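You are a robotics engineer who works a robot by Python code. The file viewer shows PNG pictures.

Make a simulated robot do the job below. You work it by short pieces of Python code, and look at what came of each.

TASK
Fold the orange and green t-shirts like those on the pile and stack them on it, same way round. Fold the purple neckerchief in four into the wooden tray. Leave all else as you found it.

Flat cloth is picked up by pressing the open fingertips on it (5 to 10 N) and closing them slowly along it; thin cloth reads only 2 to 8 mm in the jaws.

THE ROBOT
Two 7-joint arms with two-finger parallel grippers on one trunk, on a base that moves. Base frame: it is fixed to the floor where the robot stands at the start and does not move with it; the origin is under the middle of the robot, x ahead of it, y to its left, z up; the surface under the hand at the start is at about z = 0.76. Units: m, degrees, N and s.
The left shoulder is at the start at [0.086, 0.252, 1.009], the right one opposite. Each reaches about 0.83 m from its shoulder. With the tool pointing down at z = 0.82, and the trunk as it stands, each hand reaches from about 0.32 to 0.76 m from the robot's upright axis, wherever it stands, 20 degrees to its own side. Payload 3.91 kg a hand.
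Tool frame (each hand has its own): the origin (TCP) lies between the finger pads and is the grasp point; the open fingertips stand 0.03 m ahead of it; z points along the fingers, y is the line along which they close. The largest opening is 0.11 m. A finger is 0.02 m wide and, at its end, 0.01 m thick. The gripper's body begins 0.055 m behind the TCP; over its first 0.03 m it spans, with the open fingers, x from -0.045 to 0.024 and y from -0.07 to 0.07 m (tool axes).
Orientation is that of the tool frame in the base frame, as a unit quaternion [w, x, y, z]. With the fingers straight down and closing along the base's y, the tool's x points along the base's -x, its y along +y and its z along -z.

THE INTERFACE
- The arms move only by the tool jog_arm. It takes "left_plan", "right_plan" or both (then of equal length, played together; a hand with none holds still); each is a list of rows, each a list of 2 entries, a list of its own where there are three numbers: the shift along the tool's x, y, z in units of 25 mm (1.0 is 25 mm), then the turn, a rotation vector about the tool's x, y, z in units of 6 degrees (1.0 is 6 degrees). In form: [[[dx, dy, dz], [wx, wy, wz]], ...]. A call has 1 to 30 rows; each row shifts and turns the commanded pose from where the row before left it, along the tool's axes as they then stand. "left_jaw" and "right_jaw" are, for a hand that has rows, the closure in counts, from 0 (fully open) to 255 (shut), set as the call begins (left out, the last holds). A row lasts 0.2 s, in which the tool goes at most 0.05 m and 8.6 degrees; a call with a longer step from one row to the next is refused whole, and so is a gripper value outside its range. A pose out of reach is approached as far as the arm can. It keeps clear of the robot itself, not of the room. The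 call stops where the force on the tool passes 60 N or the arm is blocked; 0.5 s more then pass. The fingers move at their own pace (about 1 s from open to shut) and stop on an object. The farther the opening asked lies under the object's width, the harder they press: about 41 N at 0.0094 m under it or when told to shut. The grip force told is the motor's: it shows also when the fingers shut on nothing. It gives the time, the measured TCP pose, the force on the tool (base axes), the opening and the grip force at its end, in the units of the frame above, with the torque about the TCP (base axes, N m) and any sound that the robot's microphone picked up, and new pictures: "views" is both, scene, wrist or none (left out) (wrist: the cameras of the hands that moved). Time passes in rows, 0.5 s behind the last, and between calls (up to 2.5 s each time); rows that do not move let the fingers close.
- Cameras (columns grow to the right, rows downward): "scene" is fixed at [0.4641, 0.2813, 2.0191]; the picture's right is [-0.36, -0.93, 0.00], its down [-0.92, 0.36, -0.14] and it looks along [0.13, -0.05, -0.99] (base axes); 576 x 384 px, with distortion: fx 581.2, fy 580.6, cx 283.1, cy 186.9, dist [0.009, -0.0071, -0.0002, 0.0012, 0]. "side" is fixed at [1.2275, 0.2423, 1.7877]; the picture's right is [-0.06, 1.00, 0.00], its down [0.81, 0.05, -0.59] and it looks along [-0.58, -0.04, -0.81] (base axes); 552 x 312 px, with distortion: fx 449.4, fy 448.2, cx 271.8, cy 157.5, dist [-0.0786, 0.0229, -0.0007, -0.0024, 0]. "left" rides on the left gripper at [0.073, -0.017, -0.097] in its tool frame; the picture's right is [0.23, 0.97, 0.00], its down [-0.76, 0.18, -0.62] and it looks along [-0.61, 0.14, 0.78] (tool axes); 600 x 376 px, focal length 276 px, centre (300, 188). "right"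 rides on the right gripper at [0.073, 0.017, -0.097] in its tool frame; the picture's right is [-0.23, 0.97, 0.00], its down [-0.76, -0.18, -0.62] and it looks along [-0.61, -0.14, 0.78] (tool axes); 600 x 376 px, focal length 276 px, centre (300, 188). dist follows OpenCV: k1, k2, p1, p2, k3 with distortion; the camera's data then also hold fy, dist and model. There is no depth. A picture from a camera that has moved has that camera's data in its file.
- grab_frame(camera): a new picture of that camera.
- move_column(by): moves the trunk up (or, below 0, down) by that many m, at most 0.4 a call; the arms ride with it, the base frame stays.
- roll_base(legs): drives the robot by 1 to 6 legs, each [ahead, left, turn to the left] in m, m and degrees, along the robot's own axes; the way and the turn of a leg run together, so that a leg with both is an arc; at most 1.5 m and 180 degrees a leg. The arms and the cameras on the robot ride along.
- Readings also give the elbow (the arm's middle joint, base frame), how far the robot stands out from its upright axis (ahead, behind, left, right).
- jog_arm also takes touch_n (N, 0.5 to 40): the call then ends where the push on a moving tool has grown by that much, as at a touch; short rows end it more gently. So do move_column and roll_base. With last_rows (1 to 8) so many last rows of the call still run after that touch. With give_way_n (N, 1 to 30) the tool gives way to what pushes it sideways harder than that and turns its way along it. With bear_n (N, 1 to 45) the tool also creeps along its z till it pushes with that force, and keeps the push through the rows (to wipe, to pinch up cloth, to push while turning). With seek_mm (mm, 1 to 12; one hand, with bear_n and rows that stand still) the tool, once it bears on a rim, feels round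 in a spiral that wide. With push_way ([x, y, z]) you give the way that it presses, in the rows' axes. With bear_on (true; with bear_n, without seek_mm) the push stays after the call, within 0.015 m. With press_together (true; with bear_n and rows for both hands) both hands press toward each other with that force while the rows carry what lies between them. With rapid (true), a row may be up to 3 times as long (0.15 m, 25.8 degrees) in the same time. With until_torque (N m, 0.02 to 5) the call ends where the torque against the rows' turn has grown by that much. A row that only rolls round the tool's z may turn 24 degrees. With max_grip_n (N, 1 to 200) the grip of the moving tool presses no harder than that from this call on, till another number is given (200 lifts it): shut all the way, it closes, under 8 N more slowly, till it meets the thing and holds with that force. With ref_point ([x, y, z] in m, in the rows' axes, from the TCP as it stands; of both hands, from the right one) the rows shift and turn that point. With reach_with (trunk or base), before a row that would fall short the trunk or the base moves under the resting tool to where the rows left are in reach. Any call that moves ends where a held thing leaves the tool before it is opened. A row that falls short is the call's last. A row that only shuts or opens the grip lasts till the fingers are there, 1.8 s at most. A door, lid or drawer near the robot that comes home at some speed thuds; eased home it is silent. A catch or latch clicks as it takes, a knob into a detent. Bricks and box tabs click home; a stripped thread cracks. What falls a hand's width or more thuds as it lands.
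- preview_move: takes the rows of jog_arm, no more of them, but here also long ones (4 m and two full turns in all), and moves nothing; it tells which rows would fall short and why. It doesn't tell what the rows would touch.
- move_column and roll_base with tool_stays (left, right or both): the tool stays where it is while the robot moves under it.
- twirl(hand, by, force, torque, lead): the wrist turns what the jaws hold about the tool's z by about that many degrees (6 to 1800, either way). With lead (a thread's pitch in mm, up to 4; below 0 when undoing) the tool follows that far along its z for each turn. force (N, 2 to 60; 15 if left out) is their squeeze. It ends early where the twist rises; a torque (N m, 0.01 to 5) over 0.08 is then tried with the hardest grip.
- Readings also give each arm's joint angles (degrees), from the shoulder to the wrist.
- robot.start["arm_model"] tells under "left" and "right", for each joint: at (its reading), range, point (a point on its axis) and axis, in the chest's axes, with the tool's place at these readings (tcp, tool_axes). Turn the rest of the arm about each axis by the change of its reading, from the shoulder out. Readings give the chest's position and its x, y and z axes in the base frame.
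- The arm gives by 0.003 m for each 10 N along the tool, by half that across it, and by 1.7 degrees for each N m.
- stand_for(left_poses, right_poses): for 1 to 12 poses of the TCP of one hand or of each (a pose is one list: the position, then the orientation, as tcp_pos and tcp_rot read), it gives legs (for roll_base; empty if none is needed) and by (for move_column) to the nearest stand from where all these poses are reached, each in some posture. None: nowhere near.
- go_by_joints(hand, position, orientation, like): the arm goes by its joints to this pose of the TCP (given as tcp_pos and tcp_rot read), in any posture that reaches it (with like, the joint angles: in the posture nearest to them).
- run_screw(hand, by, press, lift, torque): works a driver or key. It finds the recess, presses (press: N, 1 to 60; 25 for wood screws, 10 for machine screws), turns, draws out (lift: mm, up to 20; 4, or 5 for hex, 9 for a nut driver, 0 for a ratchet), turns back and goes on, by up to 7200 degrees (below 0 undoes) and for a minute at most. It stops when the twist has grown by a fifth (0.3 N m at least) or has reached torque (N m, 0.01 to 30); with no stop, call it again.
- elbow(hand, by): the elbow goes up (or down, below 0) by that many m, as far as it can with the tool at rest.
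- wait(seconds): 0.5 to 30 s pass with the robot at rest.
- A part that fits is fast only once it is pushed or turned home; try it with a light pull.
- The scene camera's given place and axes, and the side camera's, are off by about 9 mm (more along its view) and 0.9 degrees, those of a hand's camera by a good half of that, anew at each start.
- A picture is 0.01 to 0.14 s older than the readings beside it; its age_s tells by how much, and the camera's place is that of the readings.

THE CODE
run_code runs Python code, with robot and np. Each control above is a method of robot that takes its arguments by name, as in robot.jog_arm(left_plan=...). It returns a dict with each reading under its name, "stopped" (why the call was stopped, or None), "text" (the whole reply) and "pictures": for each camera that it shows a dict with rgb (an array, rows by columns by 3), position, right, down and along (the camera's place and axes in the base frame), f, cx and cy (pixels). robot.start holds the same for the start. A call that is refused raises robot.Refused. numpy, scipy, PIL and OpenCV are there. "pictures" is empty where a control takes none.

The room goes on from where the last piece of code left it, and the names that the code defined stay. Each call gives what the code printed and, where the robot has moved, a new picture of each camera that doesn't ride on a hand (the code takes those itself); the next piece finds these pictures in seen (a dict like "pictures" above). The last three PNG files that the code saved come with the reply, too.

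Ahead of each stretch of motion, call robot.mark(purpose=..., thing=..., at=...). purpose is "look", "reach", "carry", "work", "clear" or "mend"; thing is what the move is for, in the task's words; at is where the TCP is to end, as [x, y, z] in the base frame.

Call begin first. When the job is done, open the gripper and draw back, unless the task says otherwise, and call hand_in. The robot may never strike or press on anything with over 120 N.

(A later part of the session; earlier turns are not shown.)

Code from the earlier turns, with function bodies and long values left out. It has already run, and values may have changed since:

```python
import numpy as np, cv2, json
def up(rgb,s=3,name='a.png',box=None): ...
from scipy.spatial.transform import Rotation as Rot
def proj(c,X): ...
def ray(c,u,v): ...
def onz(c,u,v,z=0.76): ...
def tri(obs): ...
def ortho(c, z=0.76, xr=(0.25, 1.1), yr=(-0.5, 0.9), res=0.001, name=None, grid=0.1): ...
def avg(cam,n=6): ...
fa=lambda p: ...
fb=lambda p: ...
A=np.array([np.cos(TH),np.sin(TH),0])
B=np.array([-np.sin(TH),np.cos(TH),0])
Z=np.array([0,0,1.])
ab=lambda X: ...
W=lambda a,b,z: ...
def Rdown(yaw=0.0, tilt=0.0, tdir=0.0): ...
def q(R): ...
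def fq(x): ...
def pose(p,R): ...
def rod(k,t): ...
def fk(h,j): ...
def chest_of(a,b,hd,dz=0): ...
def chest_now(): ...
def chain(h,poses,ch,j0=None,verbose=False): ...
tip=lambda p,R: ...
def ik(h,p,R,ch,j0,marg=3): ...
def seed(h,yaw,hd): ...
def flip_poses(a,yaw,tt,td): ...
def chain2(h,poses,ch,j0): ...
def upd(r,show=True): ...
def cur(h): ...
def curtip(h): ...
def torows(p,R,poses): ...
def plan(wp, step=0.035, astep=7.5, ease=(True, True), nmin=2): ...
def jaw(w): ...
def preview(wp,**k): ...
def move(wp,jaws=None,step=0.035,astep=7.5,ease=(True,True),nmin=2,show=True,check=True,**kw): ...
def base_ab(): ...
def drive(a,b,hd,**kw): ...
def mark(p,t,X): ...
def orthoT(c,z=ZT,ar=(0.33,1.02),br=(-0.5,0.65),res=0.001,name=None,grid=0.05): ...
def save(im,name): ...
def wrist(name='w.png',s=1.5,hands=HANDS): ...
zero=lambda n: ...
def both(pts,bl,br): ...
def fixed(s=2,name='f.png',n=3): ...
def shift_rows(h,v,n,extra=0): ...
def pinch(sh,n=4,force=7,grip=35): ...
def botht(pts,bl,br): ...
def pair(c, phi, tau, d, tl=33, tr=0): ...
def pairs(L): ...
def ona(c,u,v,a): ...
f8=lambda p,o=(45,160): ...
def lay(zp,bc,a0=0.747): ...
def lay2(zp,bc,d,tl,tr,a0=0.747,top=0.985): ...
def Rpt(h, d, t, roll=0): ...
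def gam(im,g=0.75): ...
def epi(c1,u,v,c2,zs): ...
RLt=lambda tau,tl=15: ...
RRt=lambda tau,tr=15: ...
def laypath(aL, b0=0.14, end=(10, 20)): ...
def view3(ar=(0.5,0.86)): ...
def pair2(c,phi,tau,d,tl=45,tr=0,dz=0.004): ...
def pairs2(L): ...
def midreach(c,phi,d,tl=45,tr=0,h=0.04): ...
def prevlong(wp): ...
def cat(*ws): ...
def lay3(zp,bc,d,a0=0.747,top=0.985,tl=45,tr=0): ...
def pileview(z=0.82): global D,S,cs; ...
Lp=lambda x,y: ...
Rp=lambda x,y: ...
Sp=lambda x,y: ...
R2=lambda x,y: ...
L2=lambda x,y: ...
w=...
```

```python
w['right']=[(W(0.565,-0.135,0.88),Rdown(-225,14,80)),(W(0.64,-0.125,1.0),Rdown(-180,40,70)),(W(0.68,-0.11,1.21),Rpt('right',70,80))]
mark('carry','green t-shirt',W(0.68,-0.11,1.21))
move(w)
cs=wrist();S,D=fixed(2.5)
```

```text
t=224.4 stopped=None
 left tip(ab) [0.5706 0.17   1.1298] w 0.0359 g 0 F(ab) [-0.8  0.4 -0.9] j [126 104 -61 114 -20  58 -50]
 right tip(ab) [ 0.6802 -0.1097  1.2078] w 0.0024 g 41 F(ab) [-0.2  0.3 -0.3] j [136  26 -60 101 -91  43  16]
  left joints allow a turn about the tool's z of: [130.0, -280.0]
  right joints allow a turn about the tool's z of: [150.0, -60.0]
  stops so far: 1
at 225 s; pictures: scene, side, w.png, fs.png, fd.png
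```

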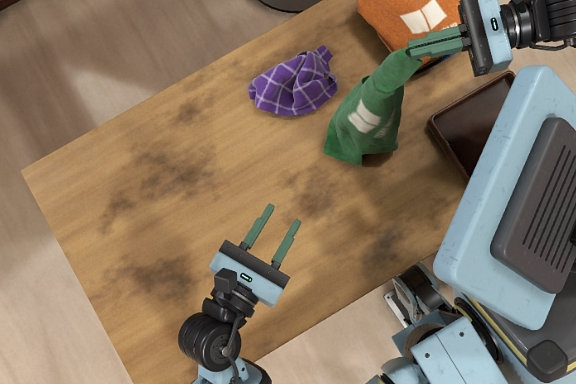

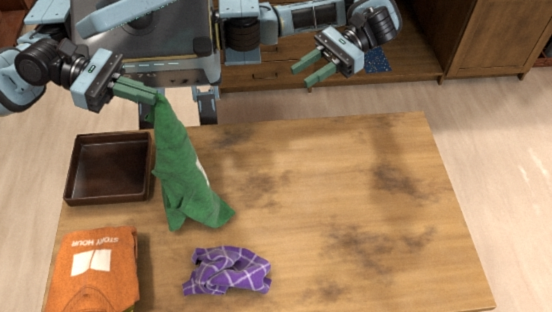

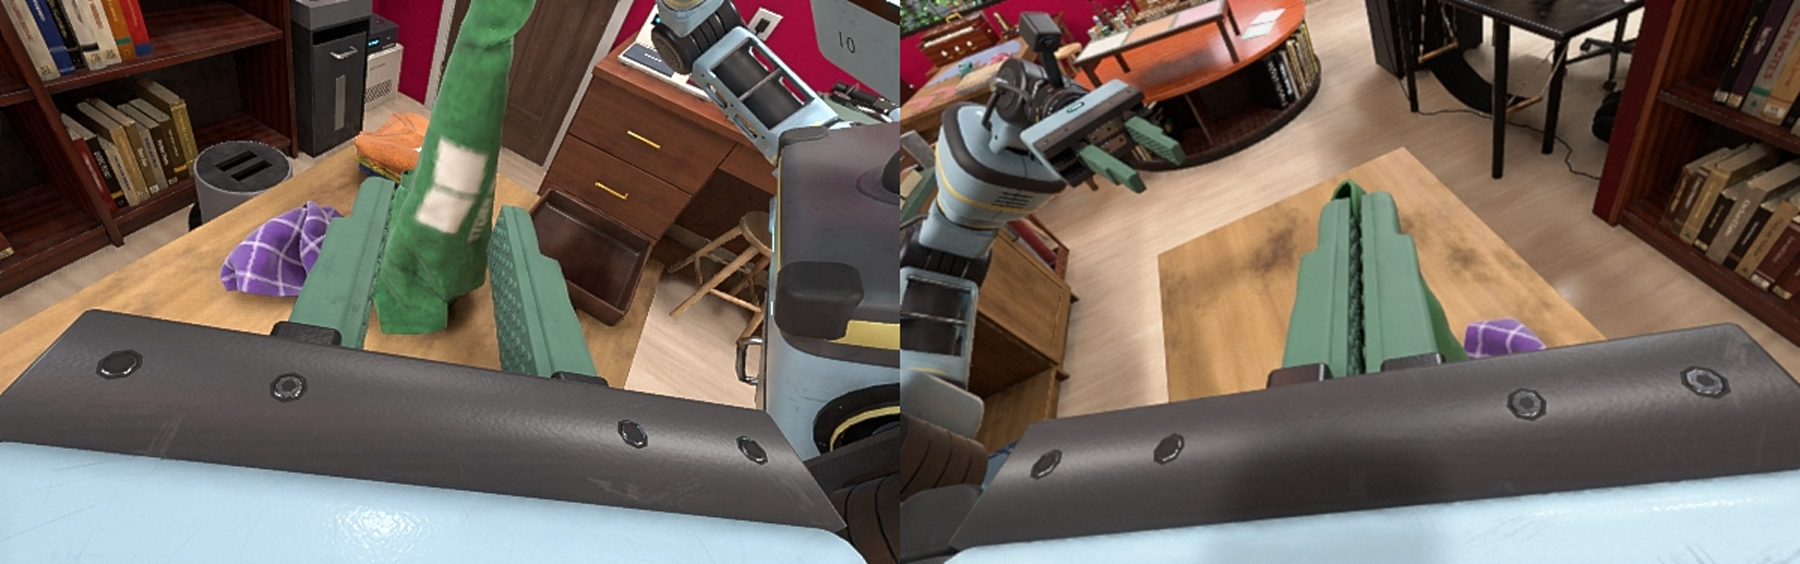

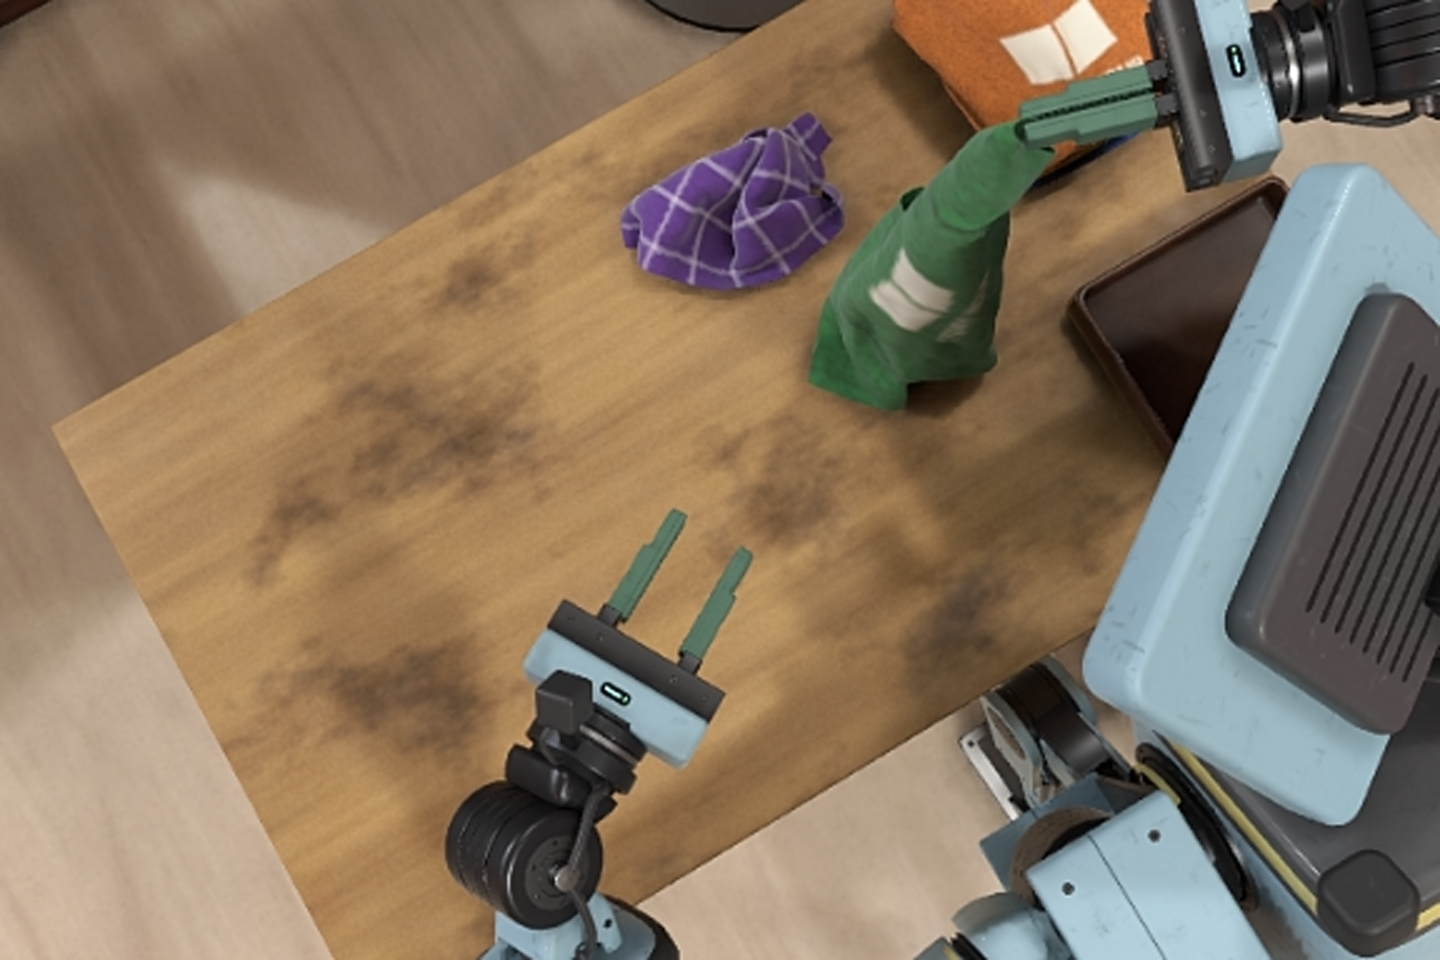

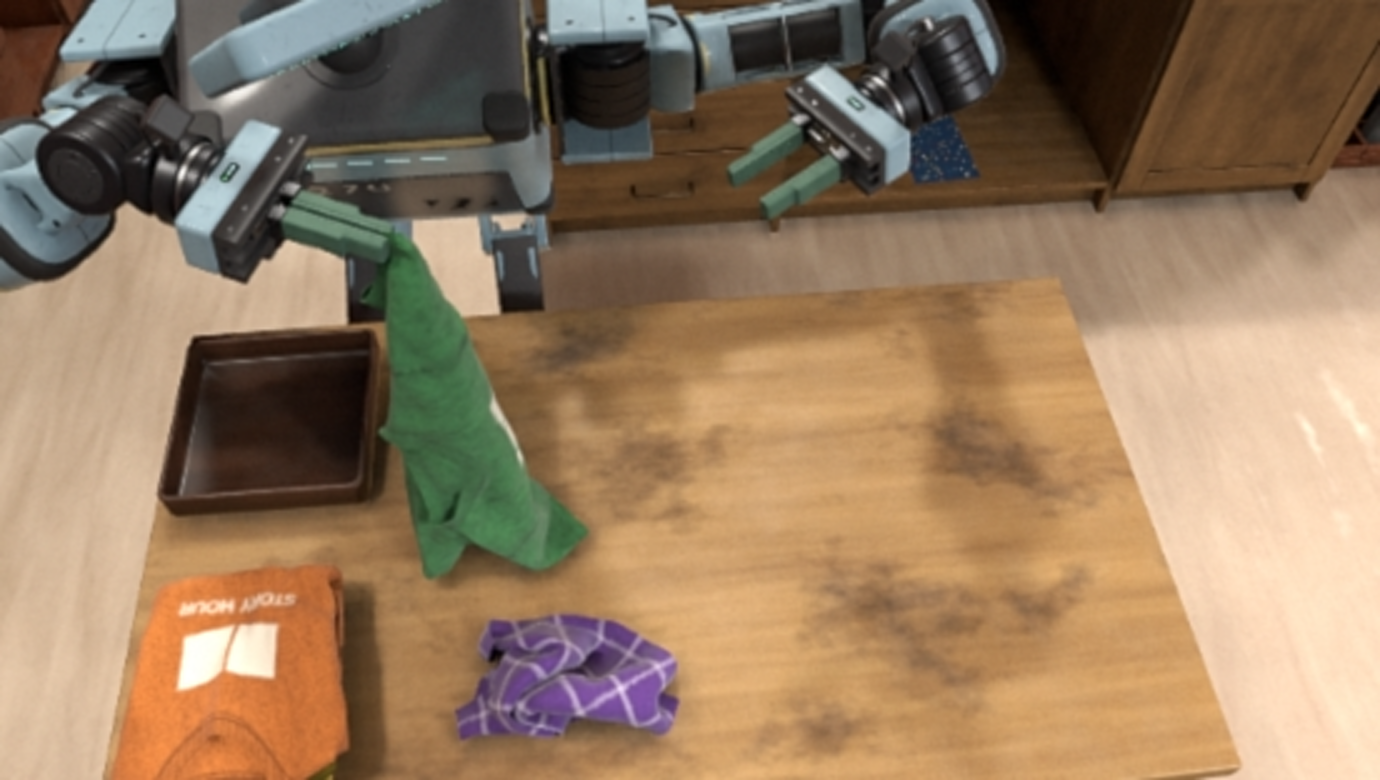

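```python
BM=0.3475
def Mp(p):
    q=ab(p);return W(q[0],2*BM-q[1],q[2])
def MR(R): return Rot.from_matrix((np.eye(3)-2*np.outer(B,B))@R.as_matrix()@np.diag([1,-1,1]))
OTH={'left':'right','right':'left'}
def mir(wp): return {OTH[h]:[(Mp(p),MR(R)) for p,R in w] for h,w in wp.items()}
mark('carry','green t-shirt',W(0.63,0.44,1.21))
drive(0.11,0.36,0)
w={'right':[(W(0.72,0.33,1.29),Rpt('right',40,78)),(W(0.80,0.27,1.31),Rdown(-195,72,5))],
   'left':[(W(0.60,0.66,1.15),Rpt('left',-60,82)),(W(0.68,0.56,1.16),Rpt('left',-62,85))]}
preview(w)
```

```text
t=230.5 stopped=None
 left tip(ab) [0.5177 0.7189 1.1293] w 0.0359 g 0 F(ab) [-1.   0.6 -1. ] j [126 104 -61 114 -20  58 -50]
 right tip(ab) [0.629  0.4397 1.2071] w 0.0024 g 41 F(ab) [-0.2  0.3  0.2] j [136  26 -60 101 -91  43  17]
  stops so far: 1
base [0.106 0.349 0.4  ] [0.55, 0.32, 0.65, 0.45]
rows 13 every row is in reach
at 231 s; pictures: scene, side
```

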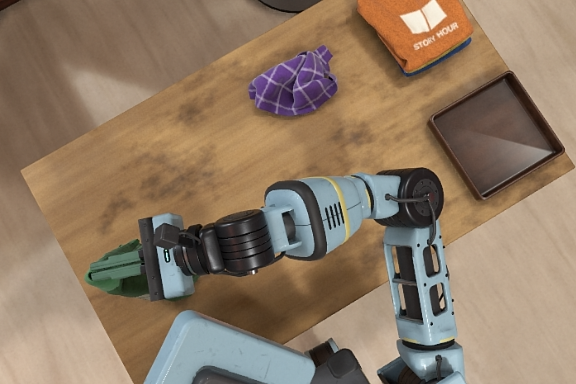

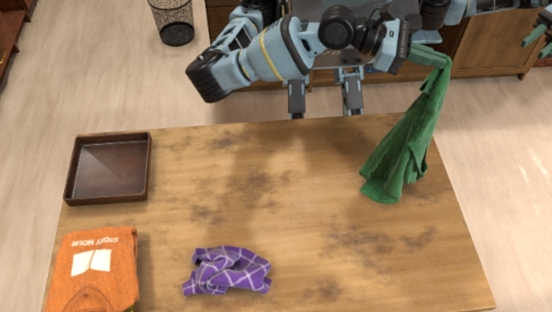

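```python
w={'right':[(W(0.72,0.34,1.29),Rpt('right',35,78)),(W(0.80,0.27,1.31),Rdown(-205,72,0))],
   'left':[(W(0.60,0.64,1.11),Rpt('left',-60,82)),(W(0.68,0.50,1.08),Rpt('left',-60,85))]}
preview(w)
mark('reach','green t-shirt',W(0.78,0.32,0.97))
move(w,jaws={'left':0.06})
cs=wrist(s=3,hands=['left']);S,D=fixed(2.5)
```

```text
rows 13 every row is in reach
t=235.0 stopped=None
 left tip(ab) [0.679  0.499  1.0804] w 0.0598 g 0 F(ab) [-0.8  0.5 -0.5] j [125  65 -74 114 -55  22 -27]
 right tip(ab) [0.7992 0.2692 1.3104] w 0.0024 g 41 F(ab) [-0.   0.4  0.1] j [ 157   14  -71   67 -129   82   75]
  left joints allow a turn about the tool's z of: [160.0, -270.0]
  right joints allow a turn about the tool's z of: [110.0, -250.0]
  stops so far: 1
at 236 s; pictures: scene, side, w.png, fs.png, fd.png
```

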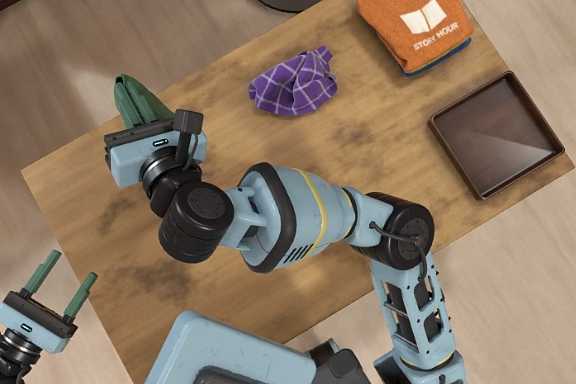

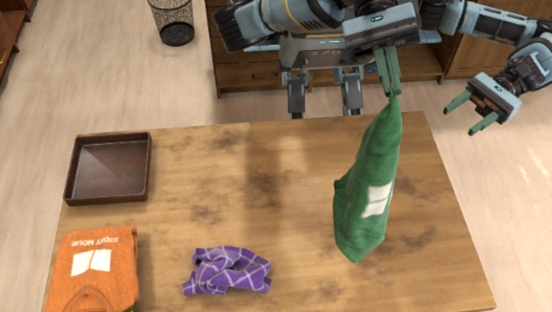

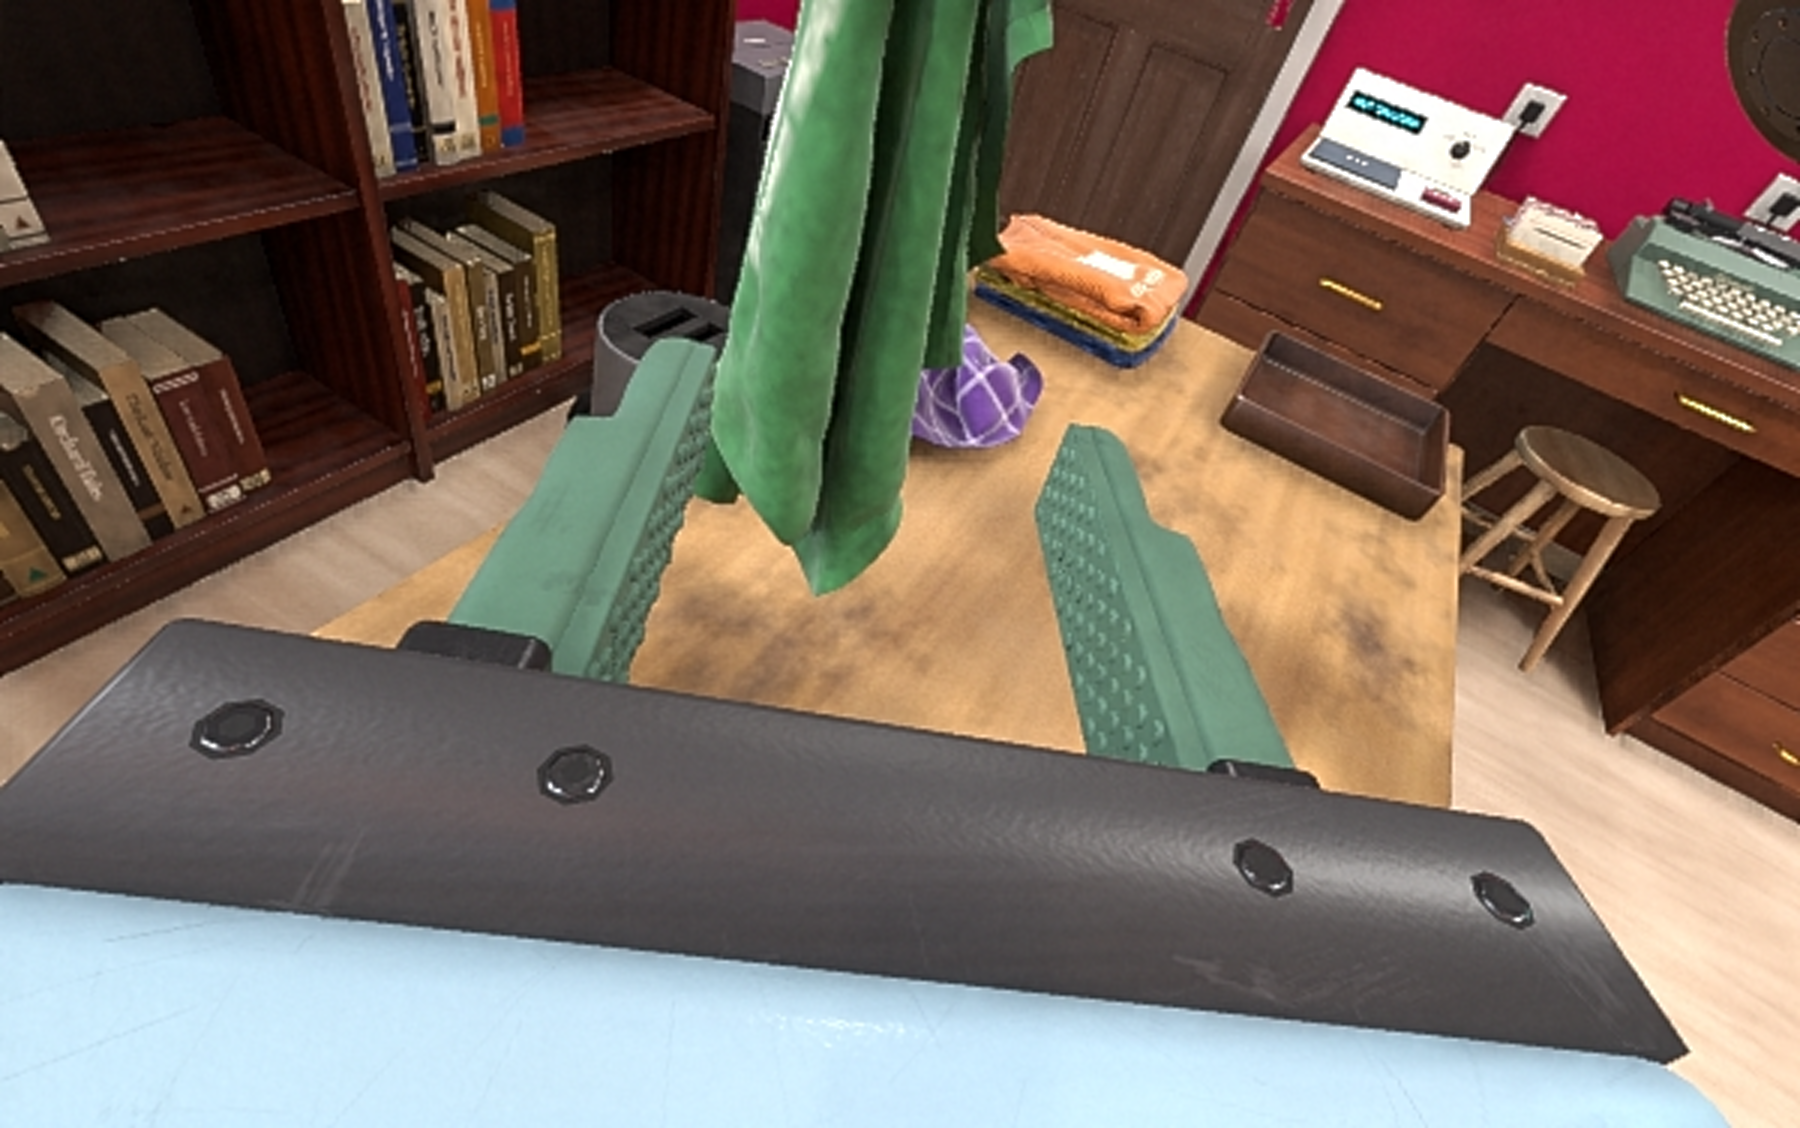

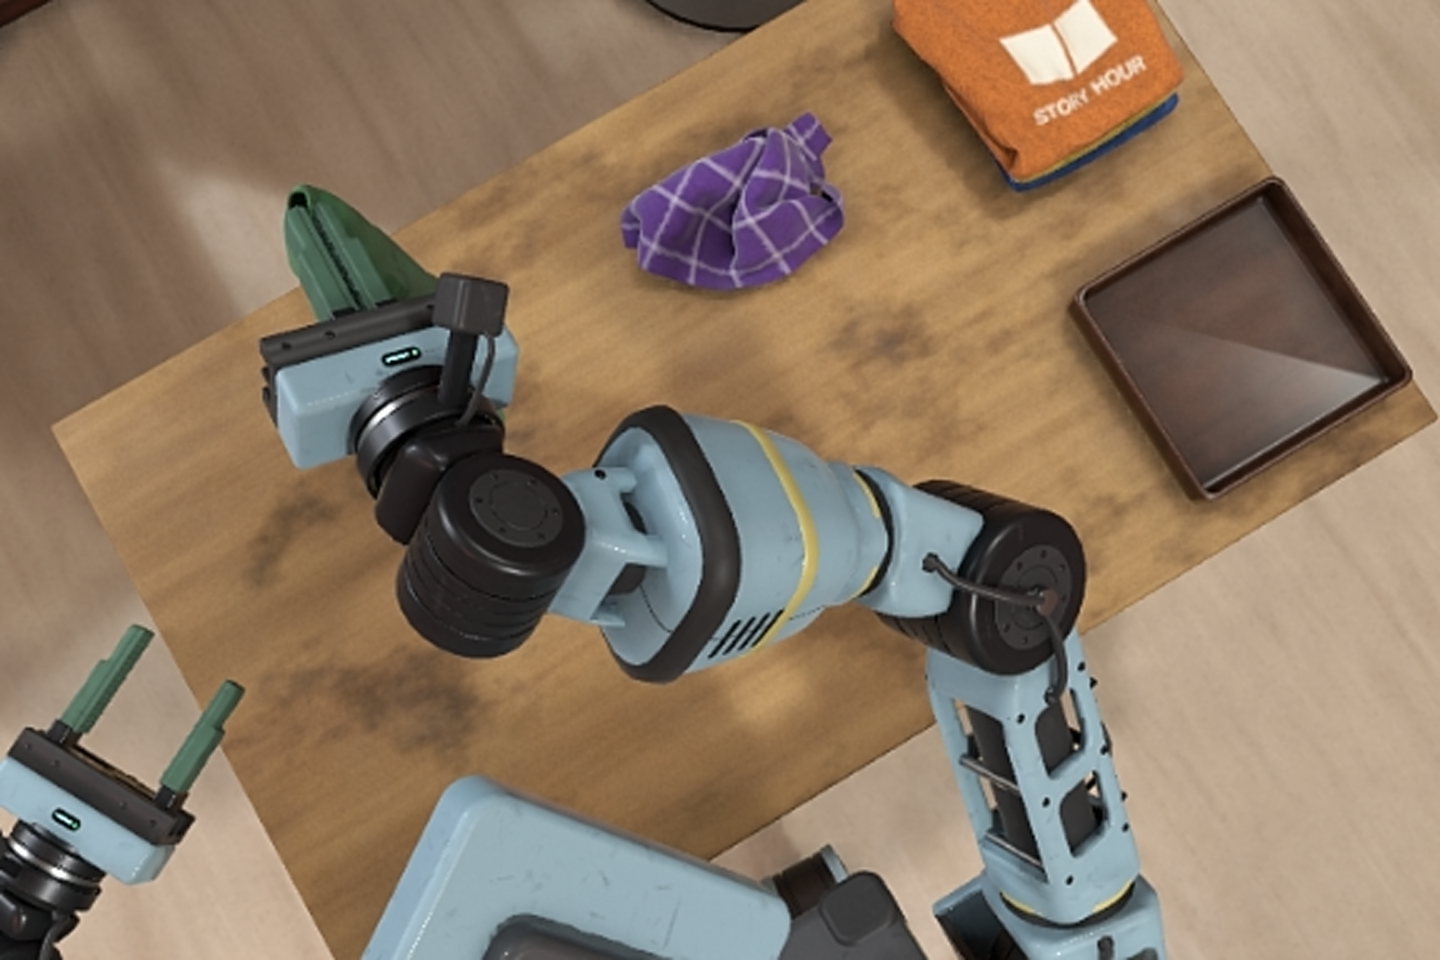

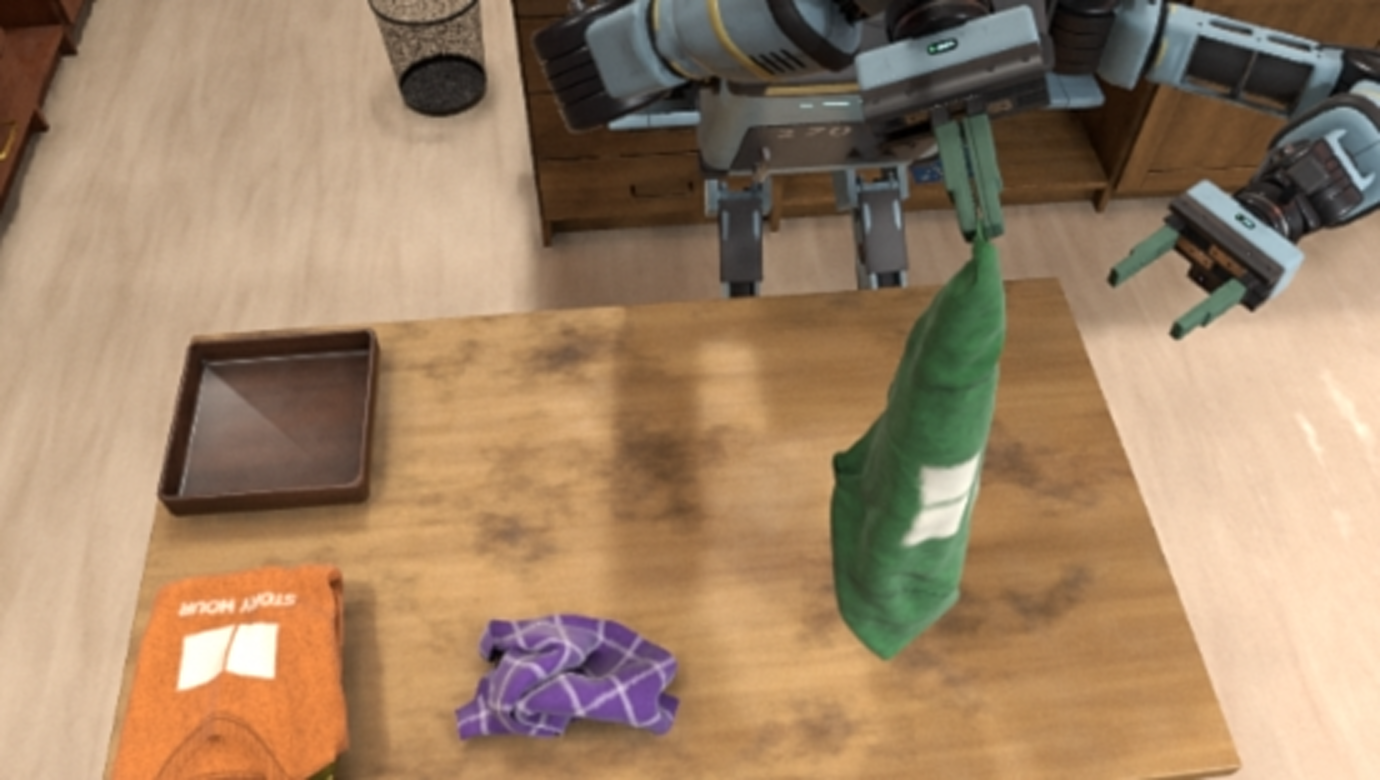

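```python
cl=avg('left',8);D=avg('side',8)
im=gam(cl['rgb'],0.6).copy()
up(im,7,'a.png',(225,0,375,205))
up(gam(D['rgb'],0.7),7,'b.png',(315,80,420,275))
tp=curtip('right')
for dz in (0.1,0.15,0.2,0.25,0.3,0.35,0.4,0.45,0.5,0.55):
    X=tp-dz*Z;print(dz,((np.array(proj(cl,X)).ravel()-[225,0])*7).round(),((np.array(proj(D,X)).ravel()-[315,80])*7).round())
```

```text
0.1 [ 882. -936.] [452. 364.]
0.15 [ 761. -424.] [414. 490.]
0.2 [665. -23.] [379. 603.]
0.25 [589. 301.] [347. 706.]
0.3 [525. 568.] [318. 800.]
0.35 [472. 792.] [291. 886.]
0.4 [427. 982.] [267. 964.]
0.45 [ 389. 1145.] [ 244. 1036.]
0.5 [ 355. 1288.] [ 223. 1103.]
0.55 [ 325. 1412.] [ 203. 1165.]
at 238 s; pictures: a.png, b.png
```

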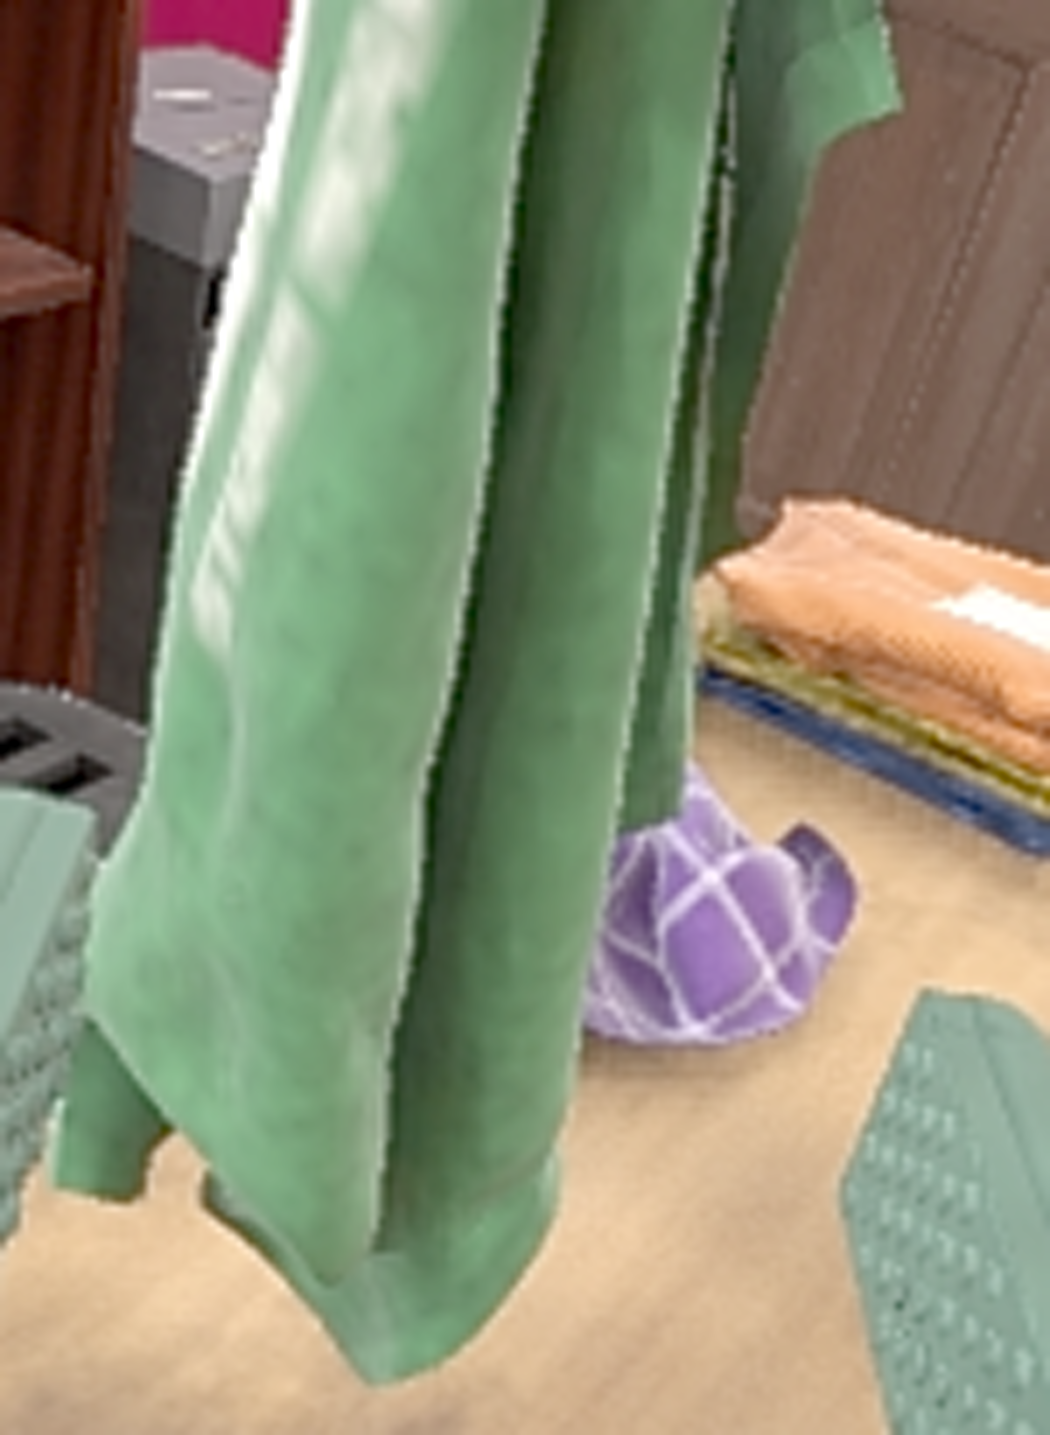

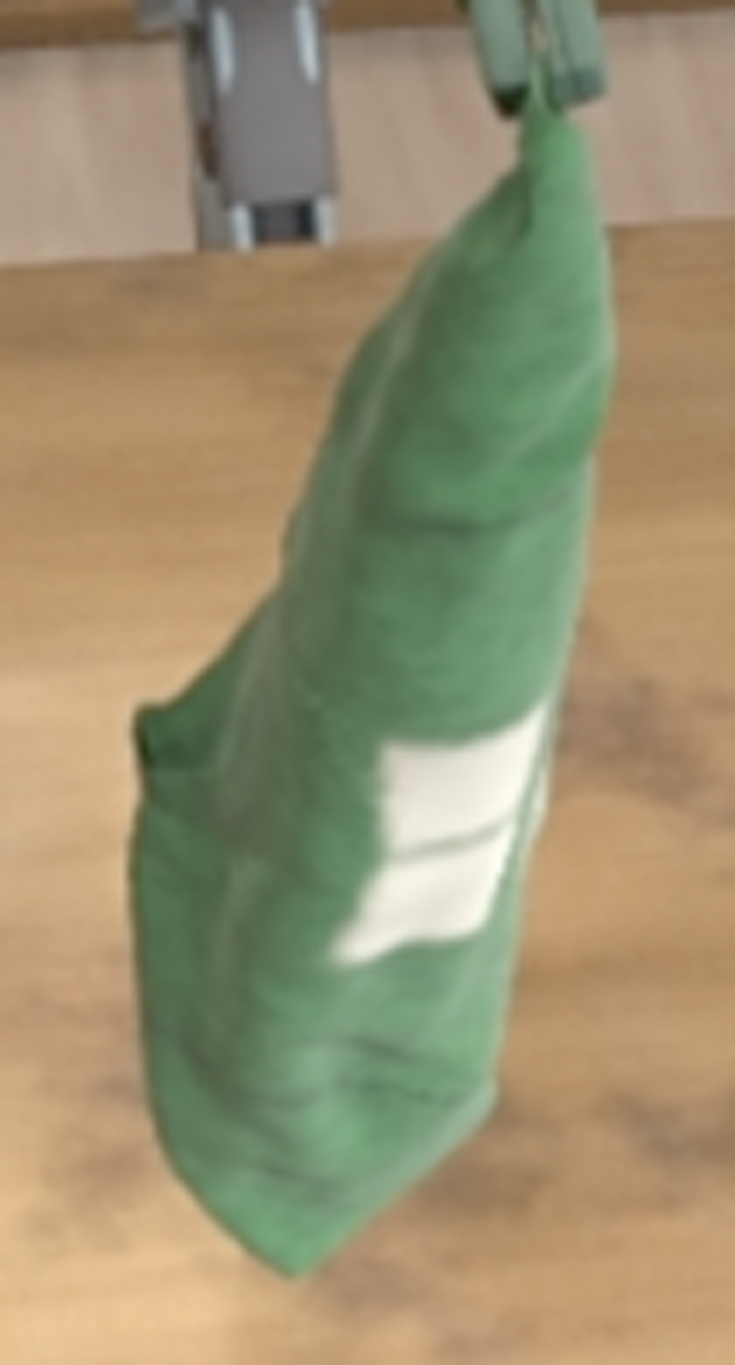

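```python
o1=(cl,225+682/7-.5,815/7-.5)
for b in (0.23,0.25,0.27,0.29):
    d=ray(*o1);t=(b-ab(cl['position'])[1])/ab(d)[1];print(ab(cl['position']+t*d).round(3))
w={'left':[(W(0.66,0.40,1.04),Rpt('left',-42,85)),(W(0.675,0.30,1.0),Rpt('left',-25,85))]}
preview(w)
move(w)
cl2=avg('left',6);up(gam(cl2['rgb'],0.7),3,'w.png')
```

```text
[0.767 0.23  0.957]
[0.76  0.25  0.968]
[0.753 0.27  0.979]
[0.746 0.29  0.99 ]
rows 8 every row is in reach
t=241.8 stopped=None
 left tip(ab) [0.6753 0.3002 0.999 ] w 0.0598 g 0 F(ab) [-0.5  0.2  0. ] j [ 142   19 -104  124   10  -75  -75]
 right tip(ab) [0.7991 0.2692 1.3102] w 0.0024 g 41 F(ab) [-0.   0.5 -0.1] j [ 158   14  -71   67 -129   82   75]
  left joints allow a turn about the tool's z of: [130.0, -240.0]
  stops so far: 1
at 242 s; pictures: scene, side, w.png
```

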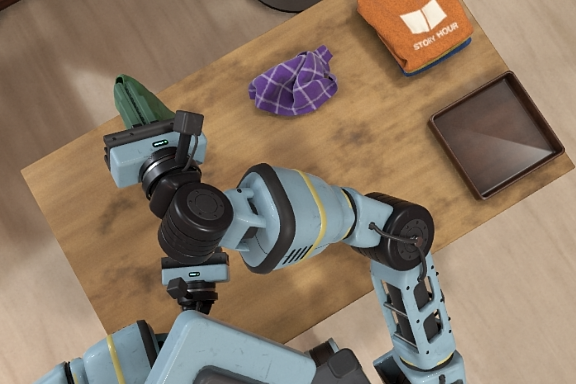

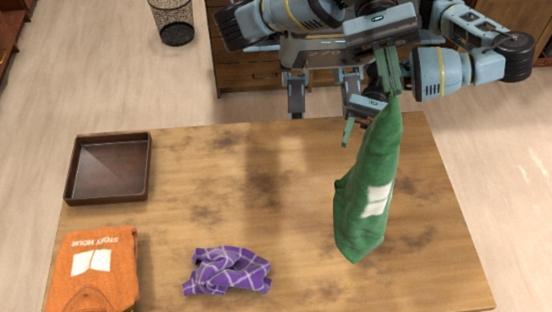

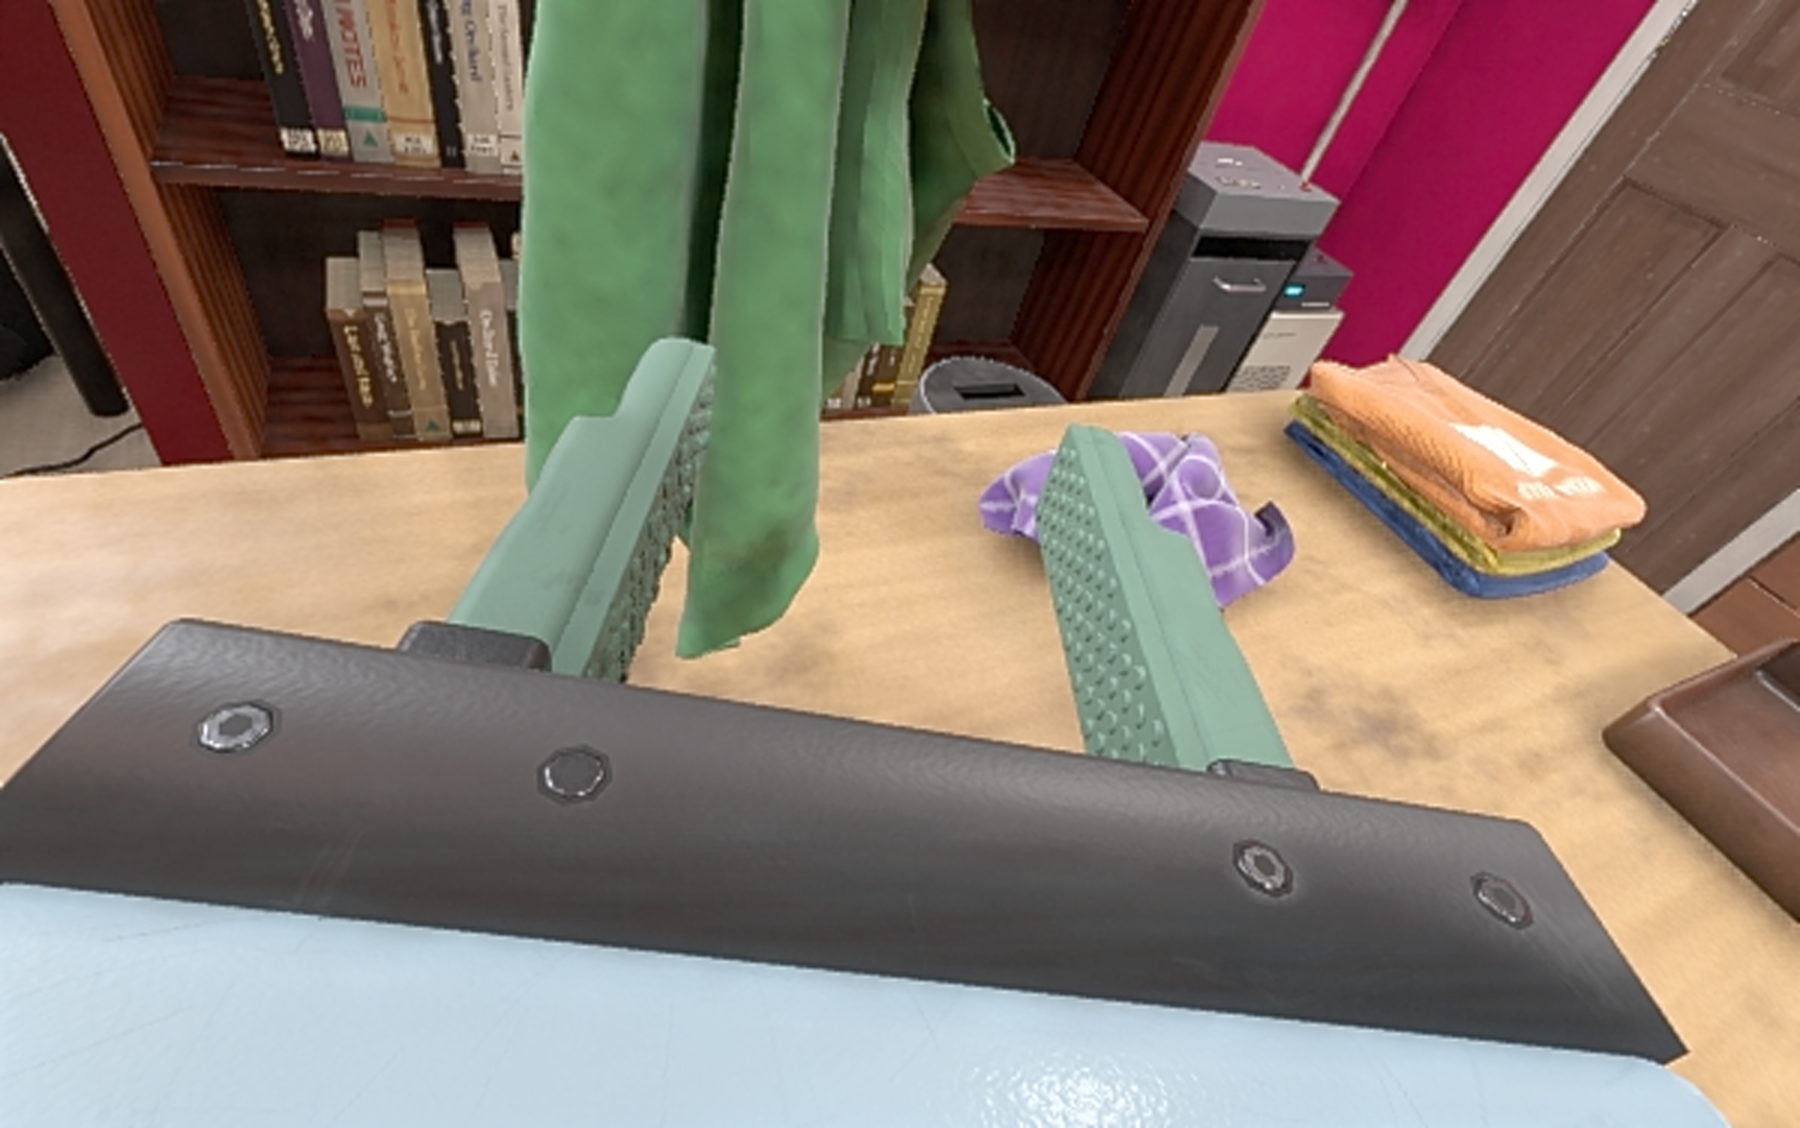

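```python
up(gam(cl2['rgb'],0.7),9,'a.png',(235,0,345,140))
X,e=tri([o1,(cl2,901/3-.5,344/3-.5)]);print(ab(X),e,np.linalg.norm(X-tp))
X2,e=tri([(cl,225+900/7-.5,108/7-.5),(cl2,1013/3-.5,160/3-.5),(D,315+140/7,80+715/7)]);print('collar',ab(X2),e,np.linalg.norm(X2-tp))
X3,e=tri([(cl,225+375/7-.5,1385/7-.5),(cl2,680/3-.5,655/3-.5)]);print('low',ab(X3),e,np.linalg.norm(X3-tp))
X4,e=tri([(cl,225+555/7-.5,1195/7-.5),(cl2,818/3-.5,550/3-.5)]);print('roll edge',ab(X4),e,np.linalg.norm(X4-tp))
```

```text
[0.75730438 0.25623779 0.97028794] [0.00114691277758083, 0.0011469127775810754] 0.3429227854655944
collar [0.77935748 0.21627631 1.05240544] [0.04403455908629674, 0.03898753666368838, 0.010653509036275686] 0.2641023259348771
low [0.77012295 0.30933943 0.82774879] [0.0009346955222421893, 0.0009346955222421857] 0.48518611634570413
roll edge [0.75680657 0.26940639 0.88162985] [0.006786078688097073, 0.0067860786880974645] 0.4308562418361195
at 242 s; pictures: a.png
```

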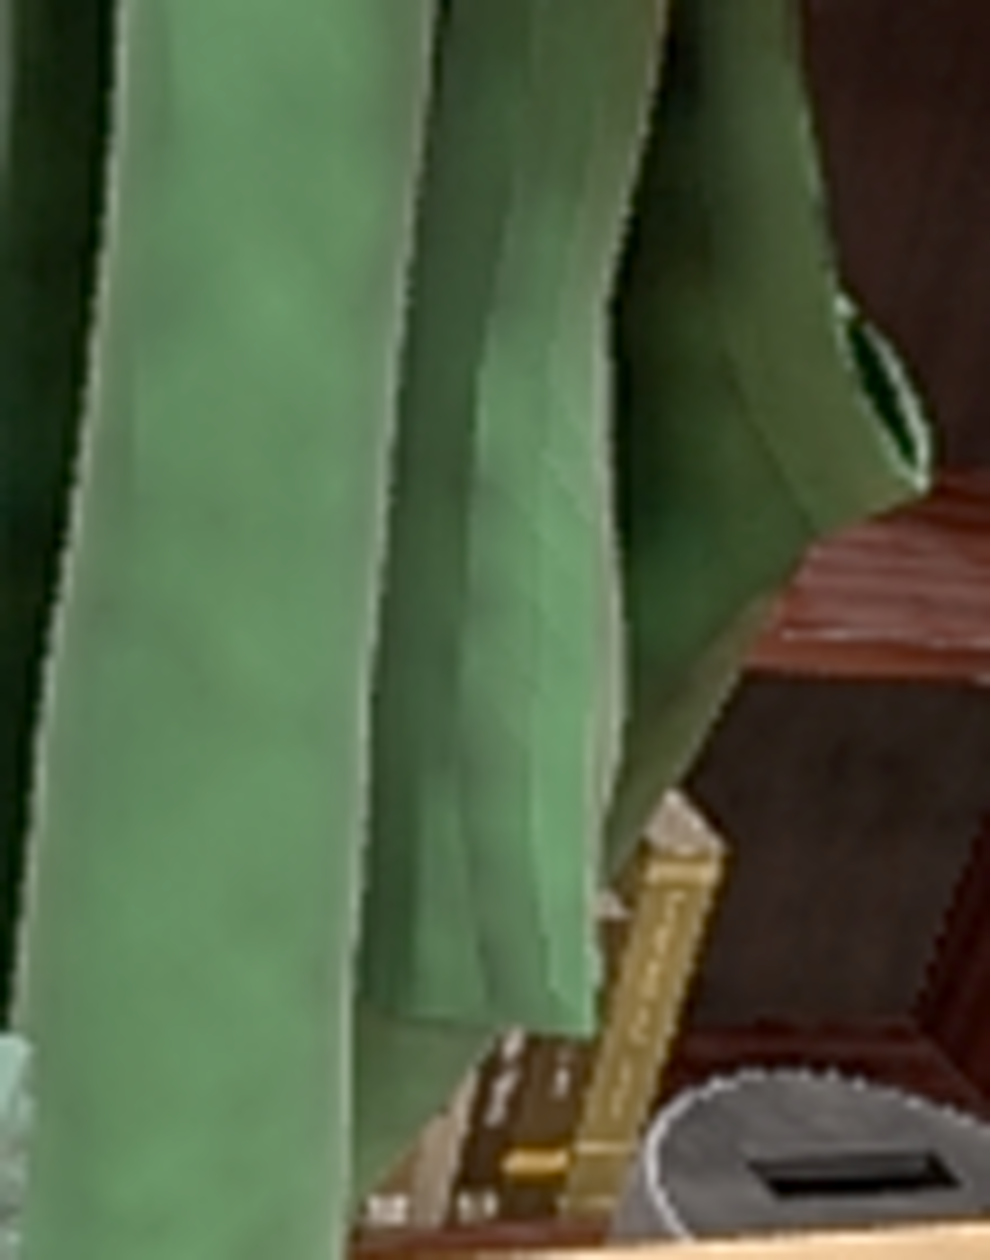

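```python
Z2=lambda x,y:(cl2,235+(x+.5)/9-.5,(y+.5)/9-.5)
Z1=lambda x,y:(cl,225+(x+.5)/7-.5,(y+.5)/7-.5)
# hem line: intersection of the two viewing planes
def plane(o1,o2):
    n=np.cross(ray(*o1),ray(*o2));return n/np.linalg.norm(n),o1[0]['position']
def hit(o,pl):
    d=ray(*o);t=(pl[1]-o[0]['position'])@pl[0]/(d@pl[0]);return o[0]['position']+t*d
pl=plane(Z1(682,815),Z1(622,832))
for x,y in ((595,1030),(490,1022),(405,1015)): print('hem',ab(hit(Z2(x,y),pl)).round(3),ab(onz(*Z2(x,y),0.966)).round(3))
pl=plane(Z1(685,810),Z1(700,500))
for x,y in ((595,1030),(618,700),(605,330)): print('seam',ab(hit(Z2(x,y),pl)).round(3))
pl=plane(Z1(620,830),Z1(660,500))
for x,y in ((350,1100),(370,700),(400,350)): print('roll right',ab(hit(Z2(x,y),pl)).round(3))
print(ab(cl['position']),ab(cl2['position']))
```

```text
hem [0.763 0.252 0.966] [0.762 0.253 0.966]
hem [0.768 0.261 0.964] [0.764 0.263 0.966]
hem [0.772 0.268 0.962] [0.766 0.271 0.966]
seam [0.756 0.256 0.97 ]
seam [0.763 0.258 0.998]
seam [0.768 0.265 1.026]
roll right [0.759 0.278 0.961]
roll right [0.764 0.281 0.997]
roll right [0.768 0.282 1.023]
[0.63435281 0.61139261 1.1639    ] [0.57399233 0.36581156 1.0823    ]
at 242 s; pictures: none, as the robot has not moved
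```

```python
K=W(0.758,0.255,0.968)
def appr(d,t,bite=0.022,lat=-0.005,back=0.045,hz=0.013):
    f=np.cos(np.radians(d))*A+np.sin(np.radians(d))*B;l=np.cross(Z,f);R=Rpt('left',d,t);z=R.apply([0,0,1])
    T=K+bite*f+lat*l+hz*Z
    return T,R,z,l
for d,t in ((20,85),(20,65),(20,55),(10,70),(10,55),(30,50)):
    T,R,z,l=appr(d,t);print(d,t,end=' ');preview({'left':[(T-0.055*z,R),(T,R)]})
print(robot.start['arm_model']['left'] if 0 else [j['range'] for j in robot.start['arm_model']['left']['joints']] if 'joints' in robot.start['arm_model']['left'] else robot.start['arm_model']['left'].keys())
```

```text
20 85 rows 10 left hand would fall short: row 7, 8 (row 7: the arm would meet the robot's body; short by 0.007 m and 3.0 degrees; no clear posture reaches the last pose from here; it does with the base -0.071 m ahead and -0.071 to the left; it does with the tool turned by [-1.0, -1.0, -15.0] degrees about the base axes; with reach_with the robot looks for a place from which the rows are in reach)
20 65 rows 10 left hand would fall short: row 6, 7, 8 (row 6: the arm would meet the robot's body; short by 0.005 m and 3.0 degrees; no clear posture reaches the last pose from here; it does with the base -0.071 m ahead and -0.071 to the left; it does with the tool turned by [1.0, -11.0, -10.0] degrees about the base axes; with reach_with the robot looks for a place from which the rows are in reach)
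20 55 rows 11 left hand would fall short: row 7, 8, 9 (row 7: the arm would meet the robot's body; short by 0.007 m and 4.0 degrees; no clear posture reaches the last pose from here; it does with the base 0.0 m ahead and -0.1 to the left; it does with the tool turned by [-8.0, -4.0, -12.0] degrees about the base axes; with reach_with the robot looks for a place from which the rows are in reach)
10 70 rows 9 every row is in reach
10 55 rows 10 left hand would fall short: row 8 (row 8: the arm would meet the robot's body; short by 0.02 m and 3.0 degrees; another posture of the arm reaches the last pose; with reach_with the robot looks for a place from which the rows are in reach)
30 50 rows 12 left hand would fall short: row 7, 8, 9, 10 (row 7: the arm would meet the robot's body; short by 0.01 m and 6.0 degrees; no clear posture reaches the last pose from here; it does with the base 0.0 m ahead and -0.1 to the left; it does with the tool turned by [3.0, -25.0, -16.0] degrees about the base axes; with reach_with the robot looks for a place from which the rows are in reach)
dict_keys(['at', 'range', 'point', 'axis', 'slides', 'tcp', 'tool_axes'])
at 242 s; pictures: scene, side
```

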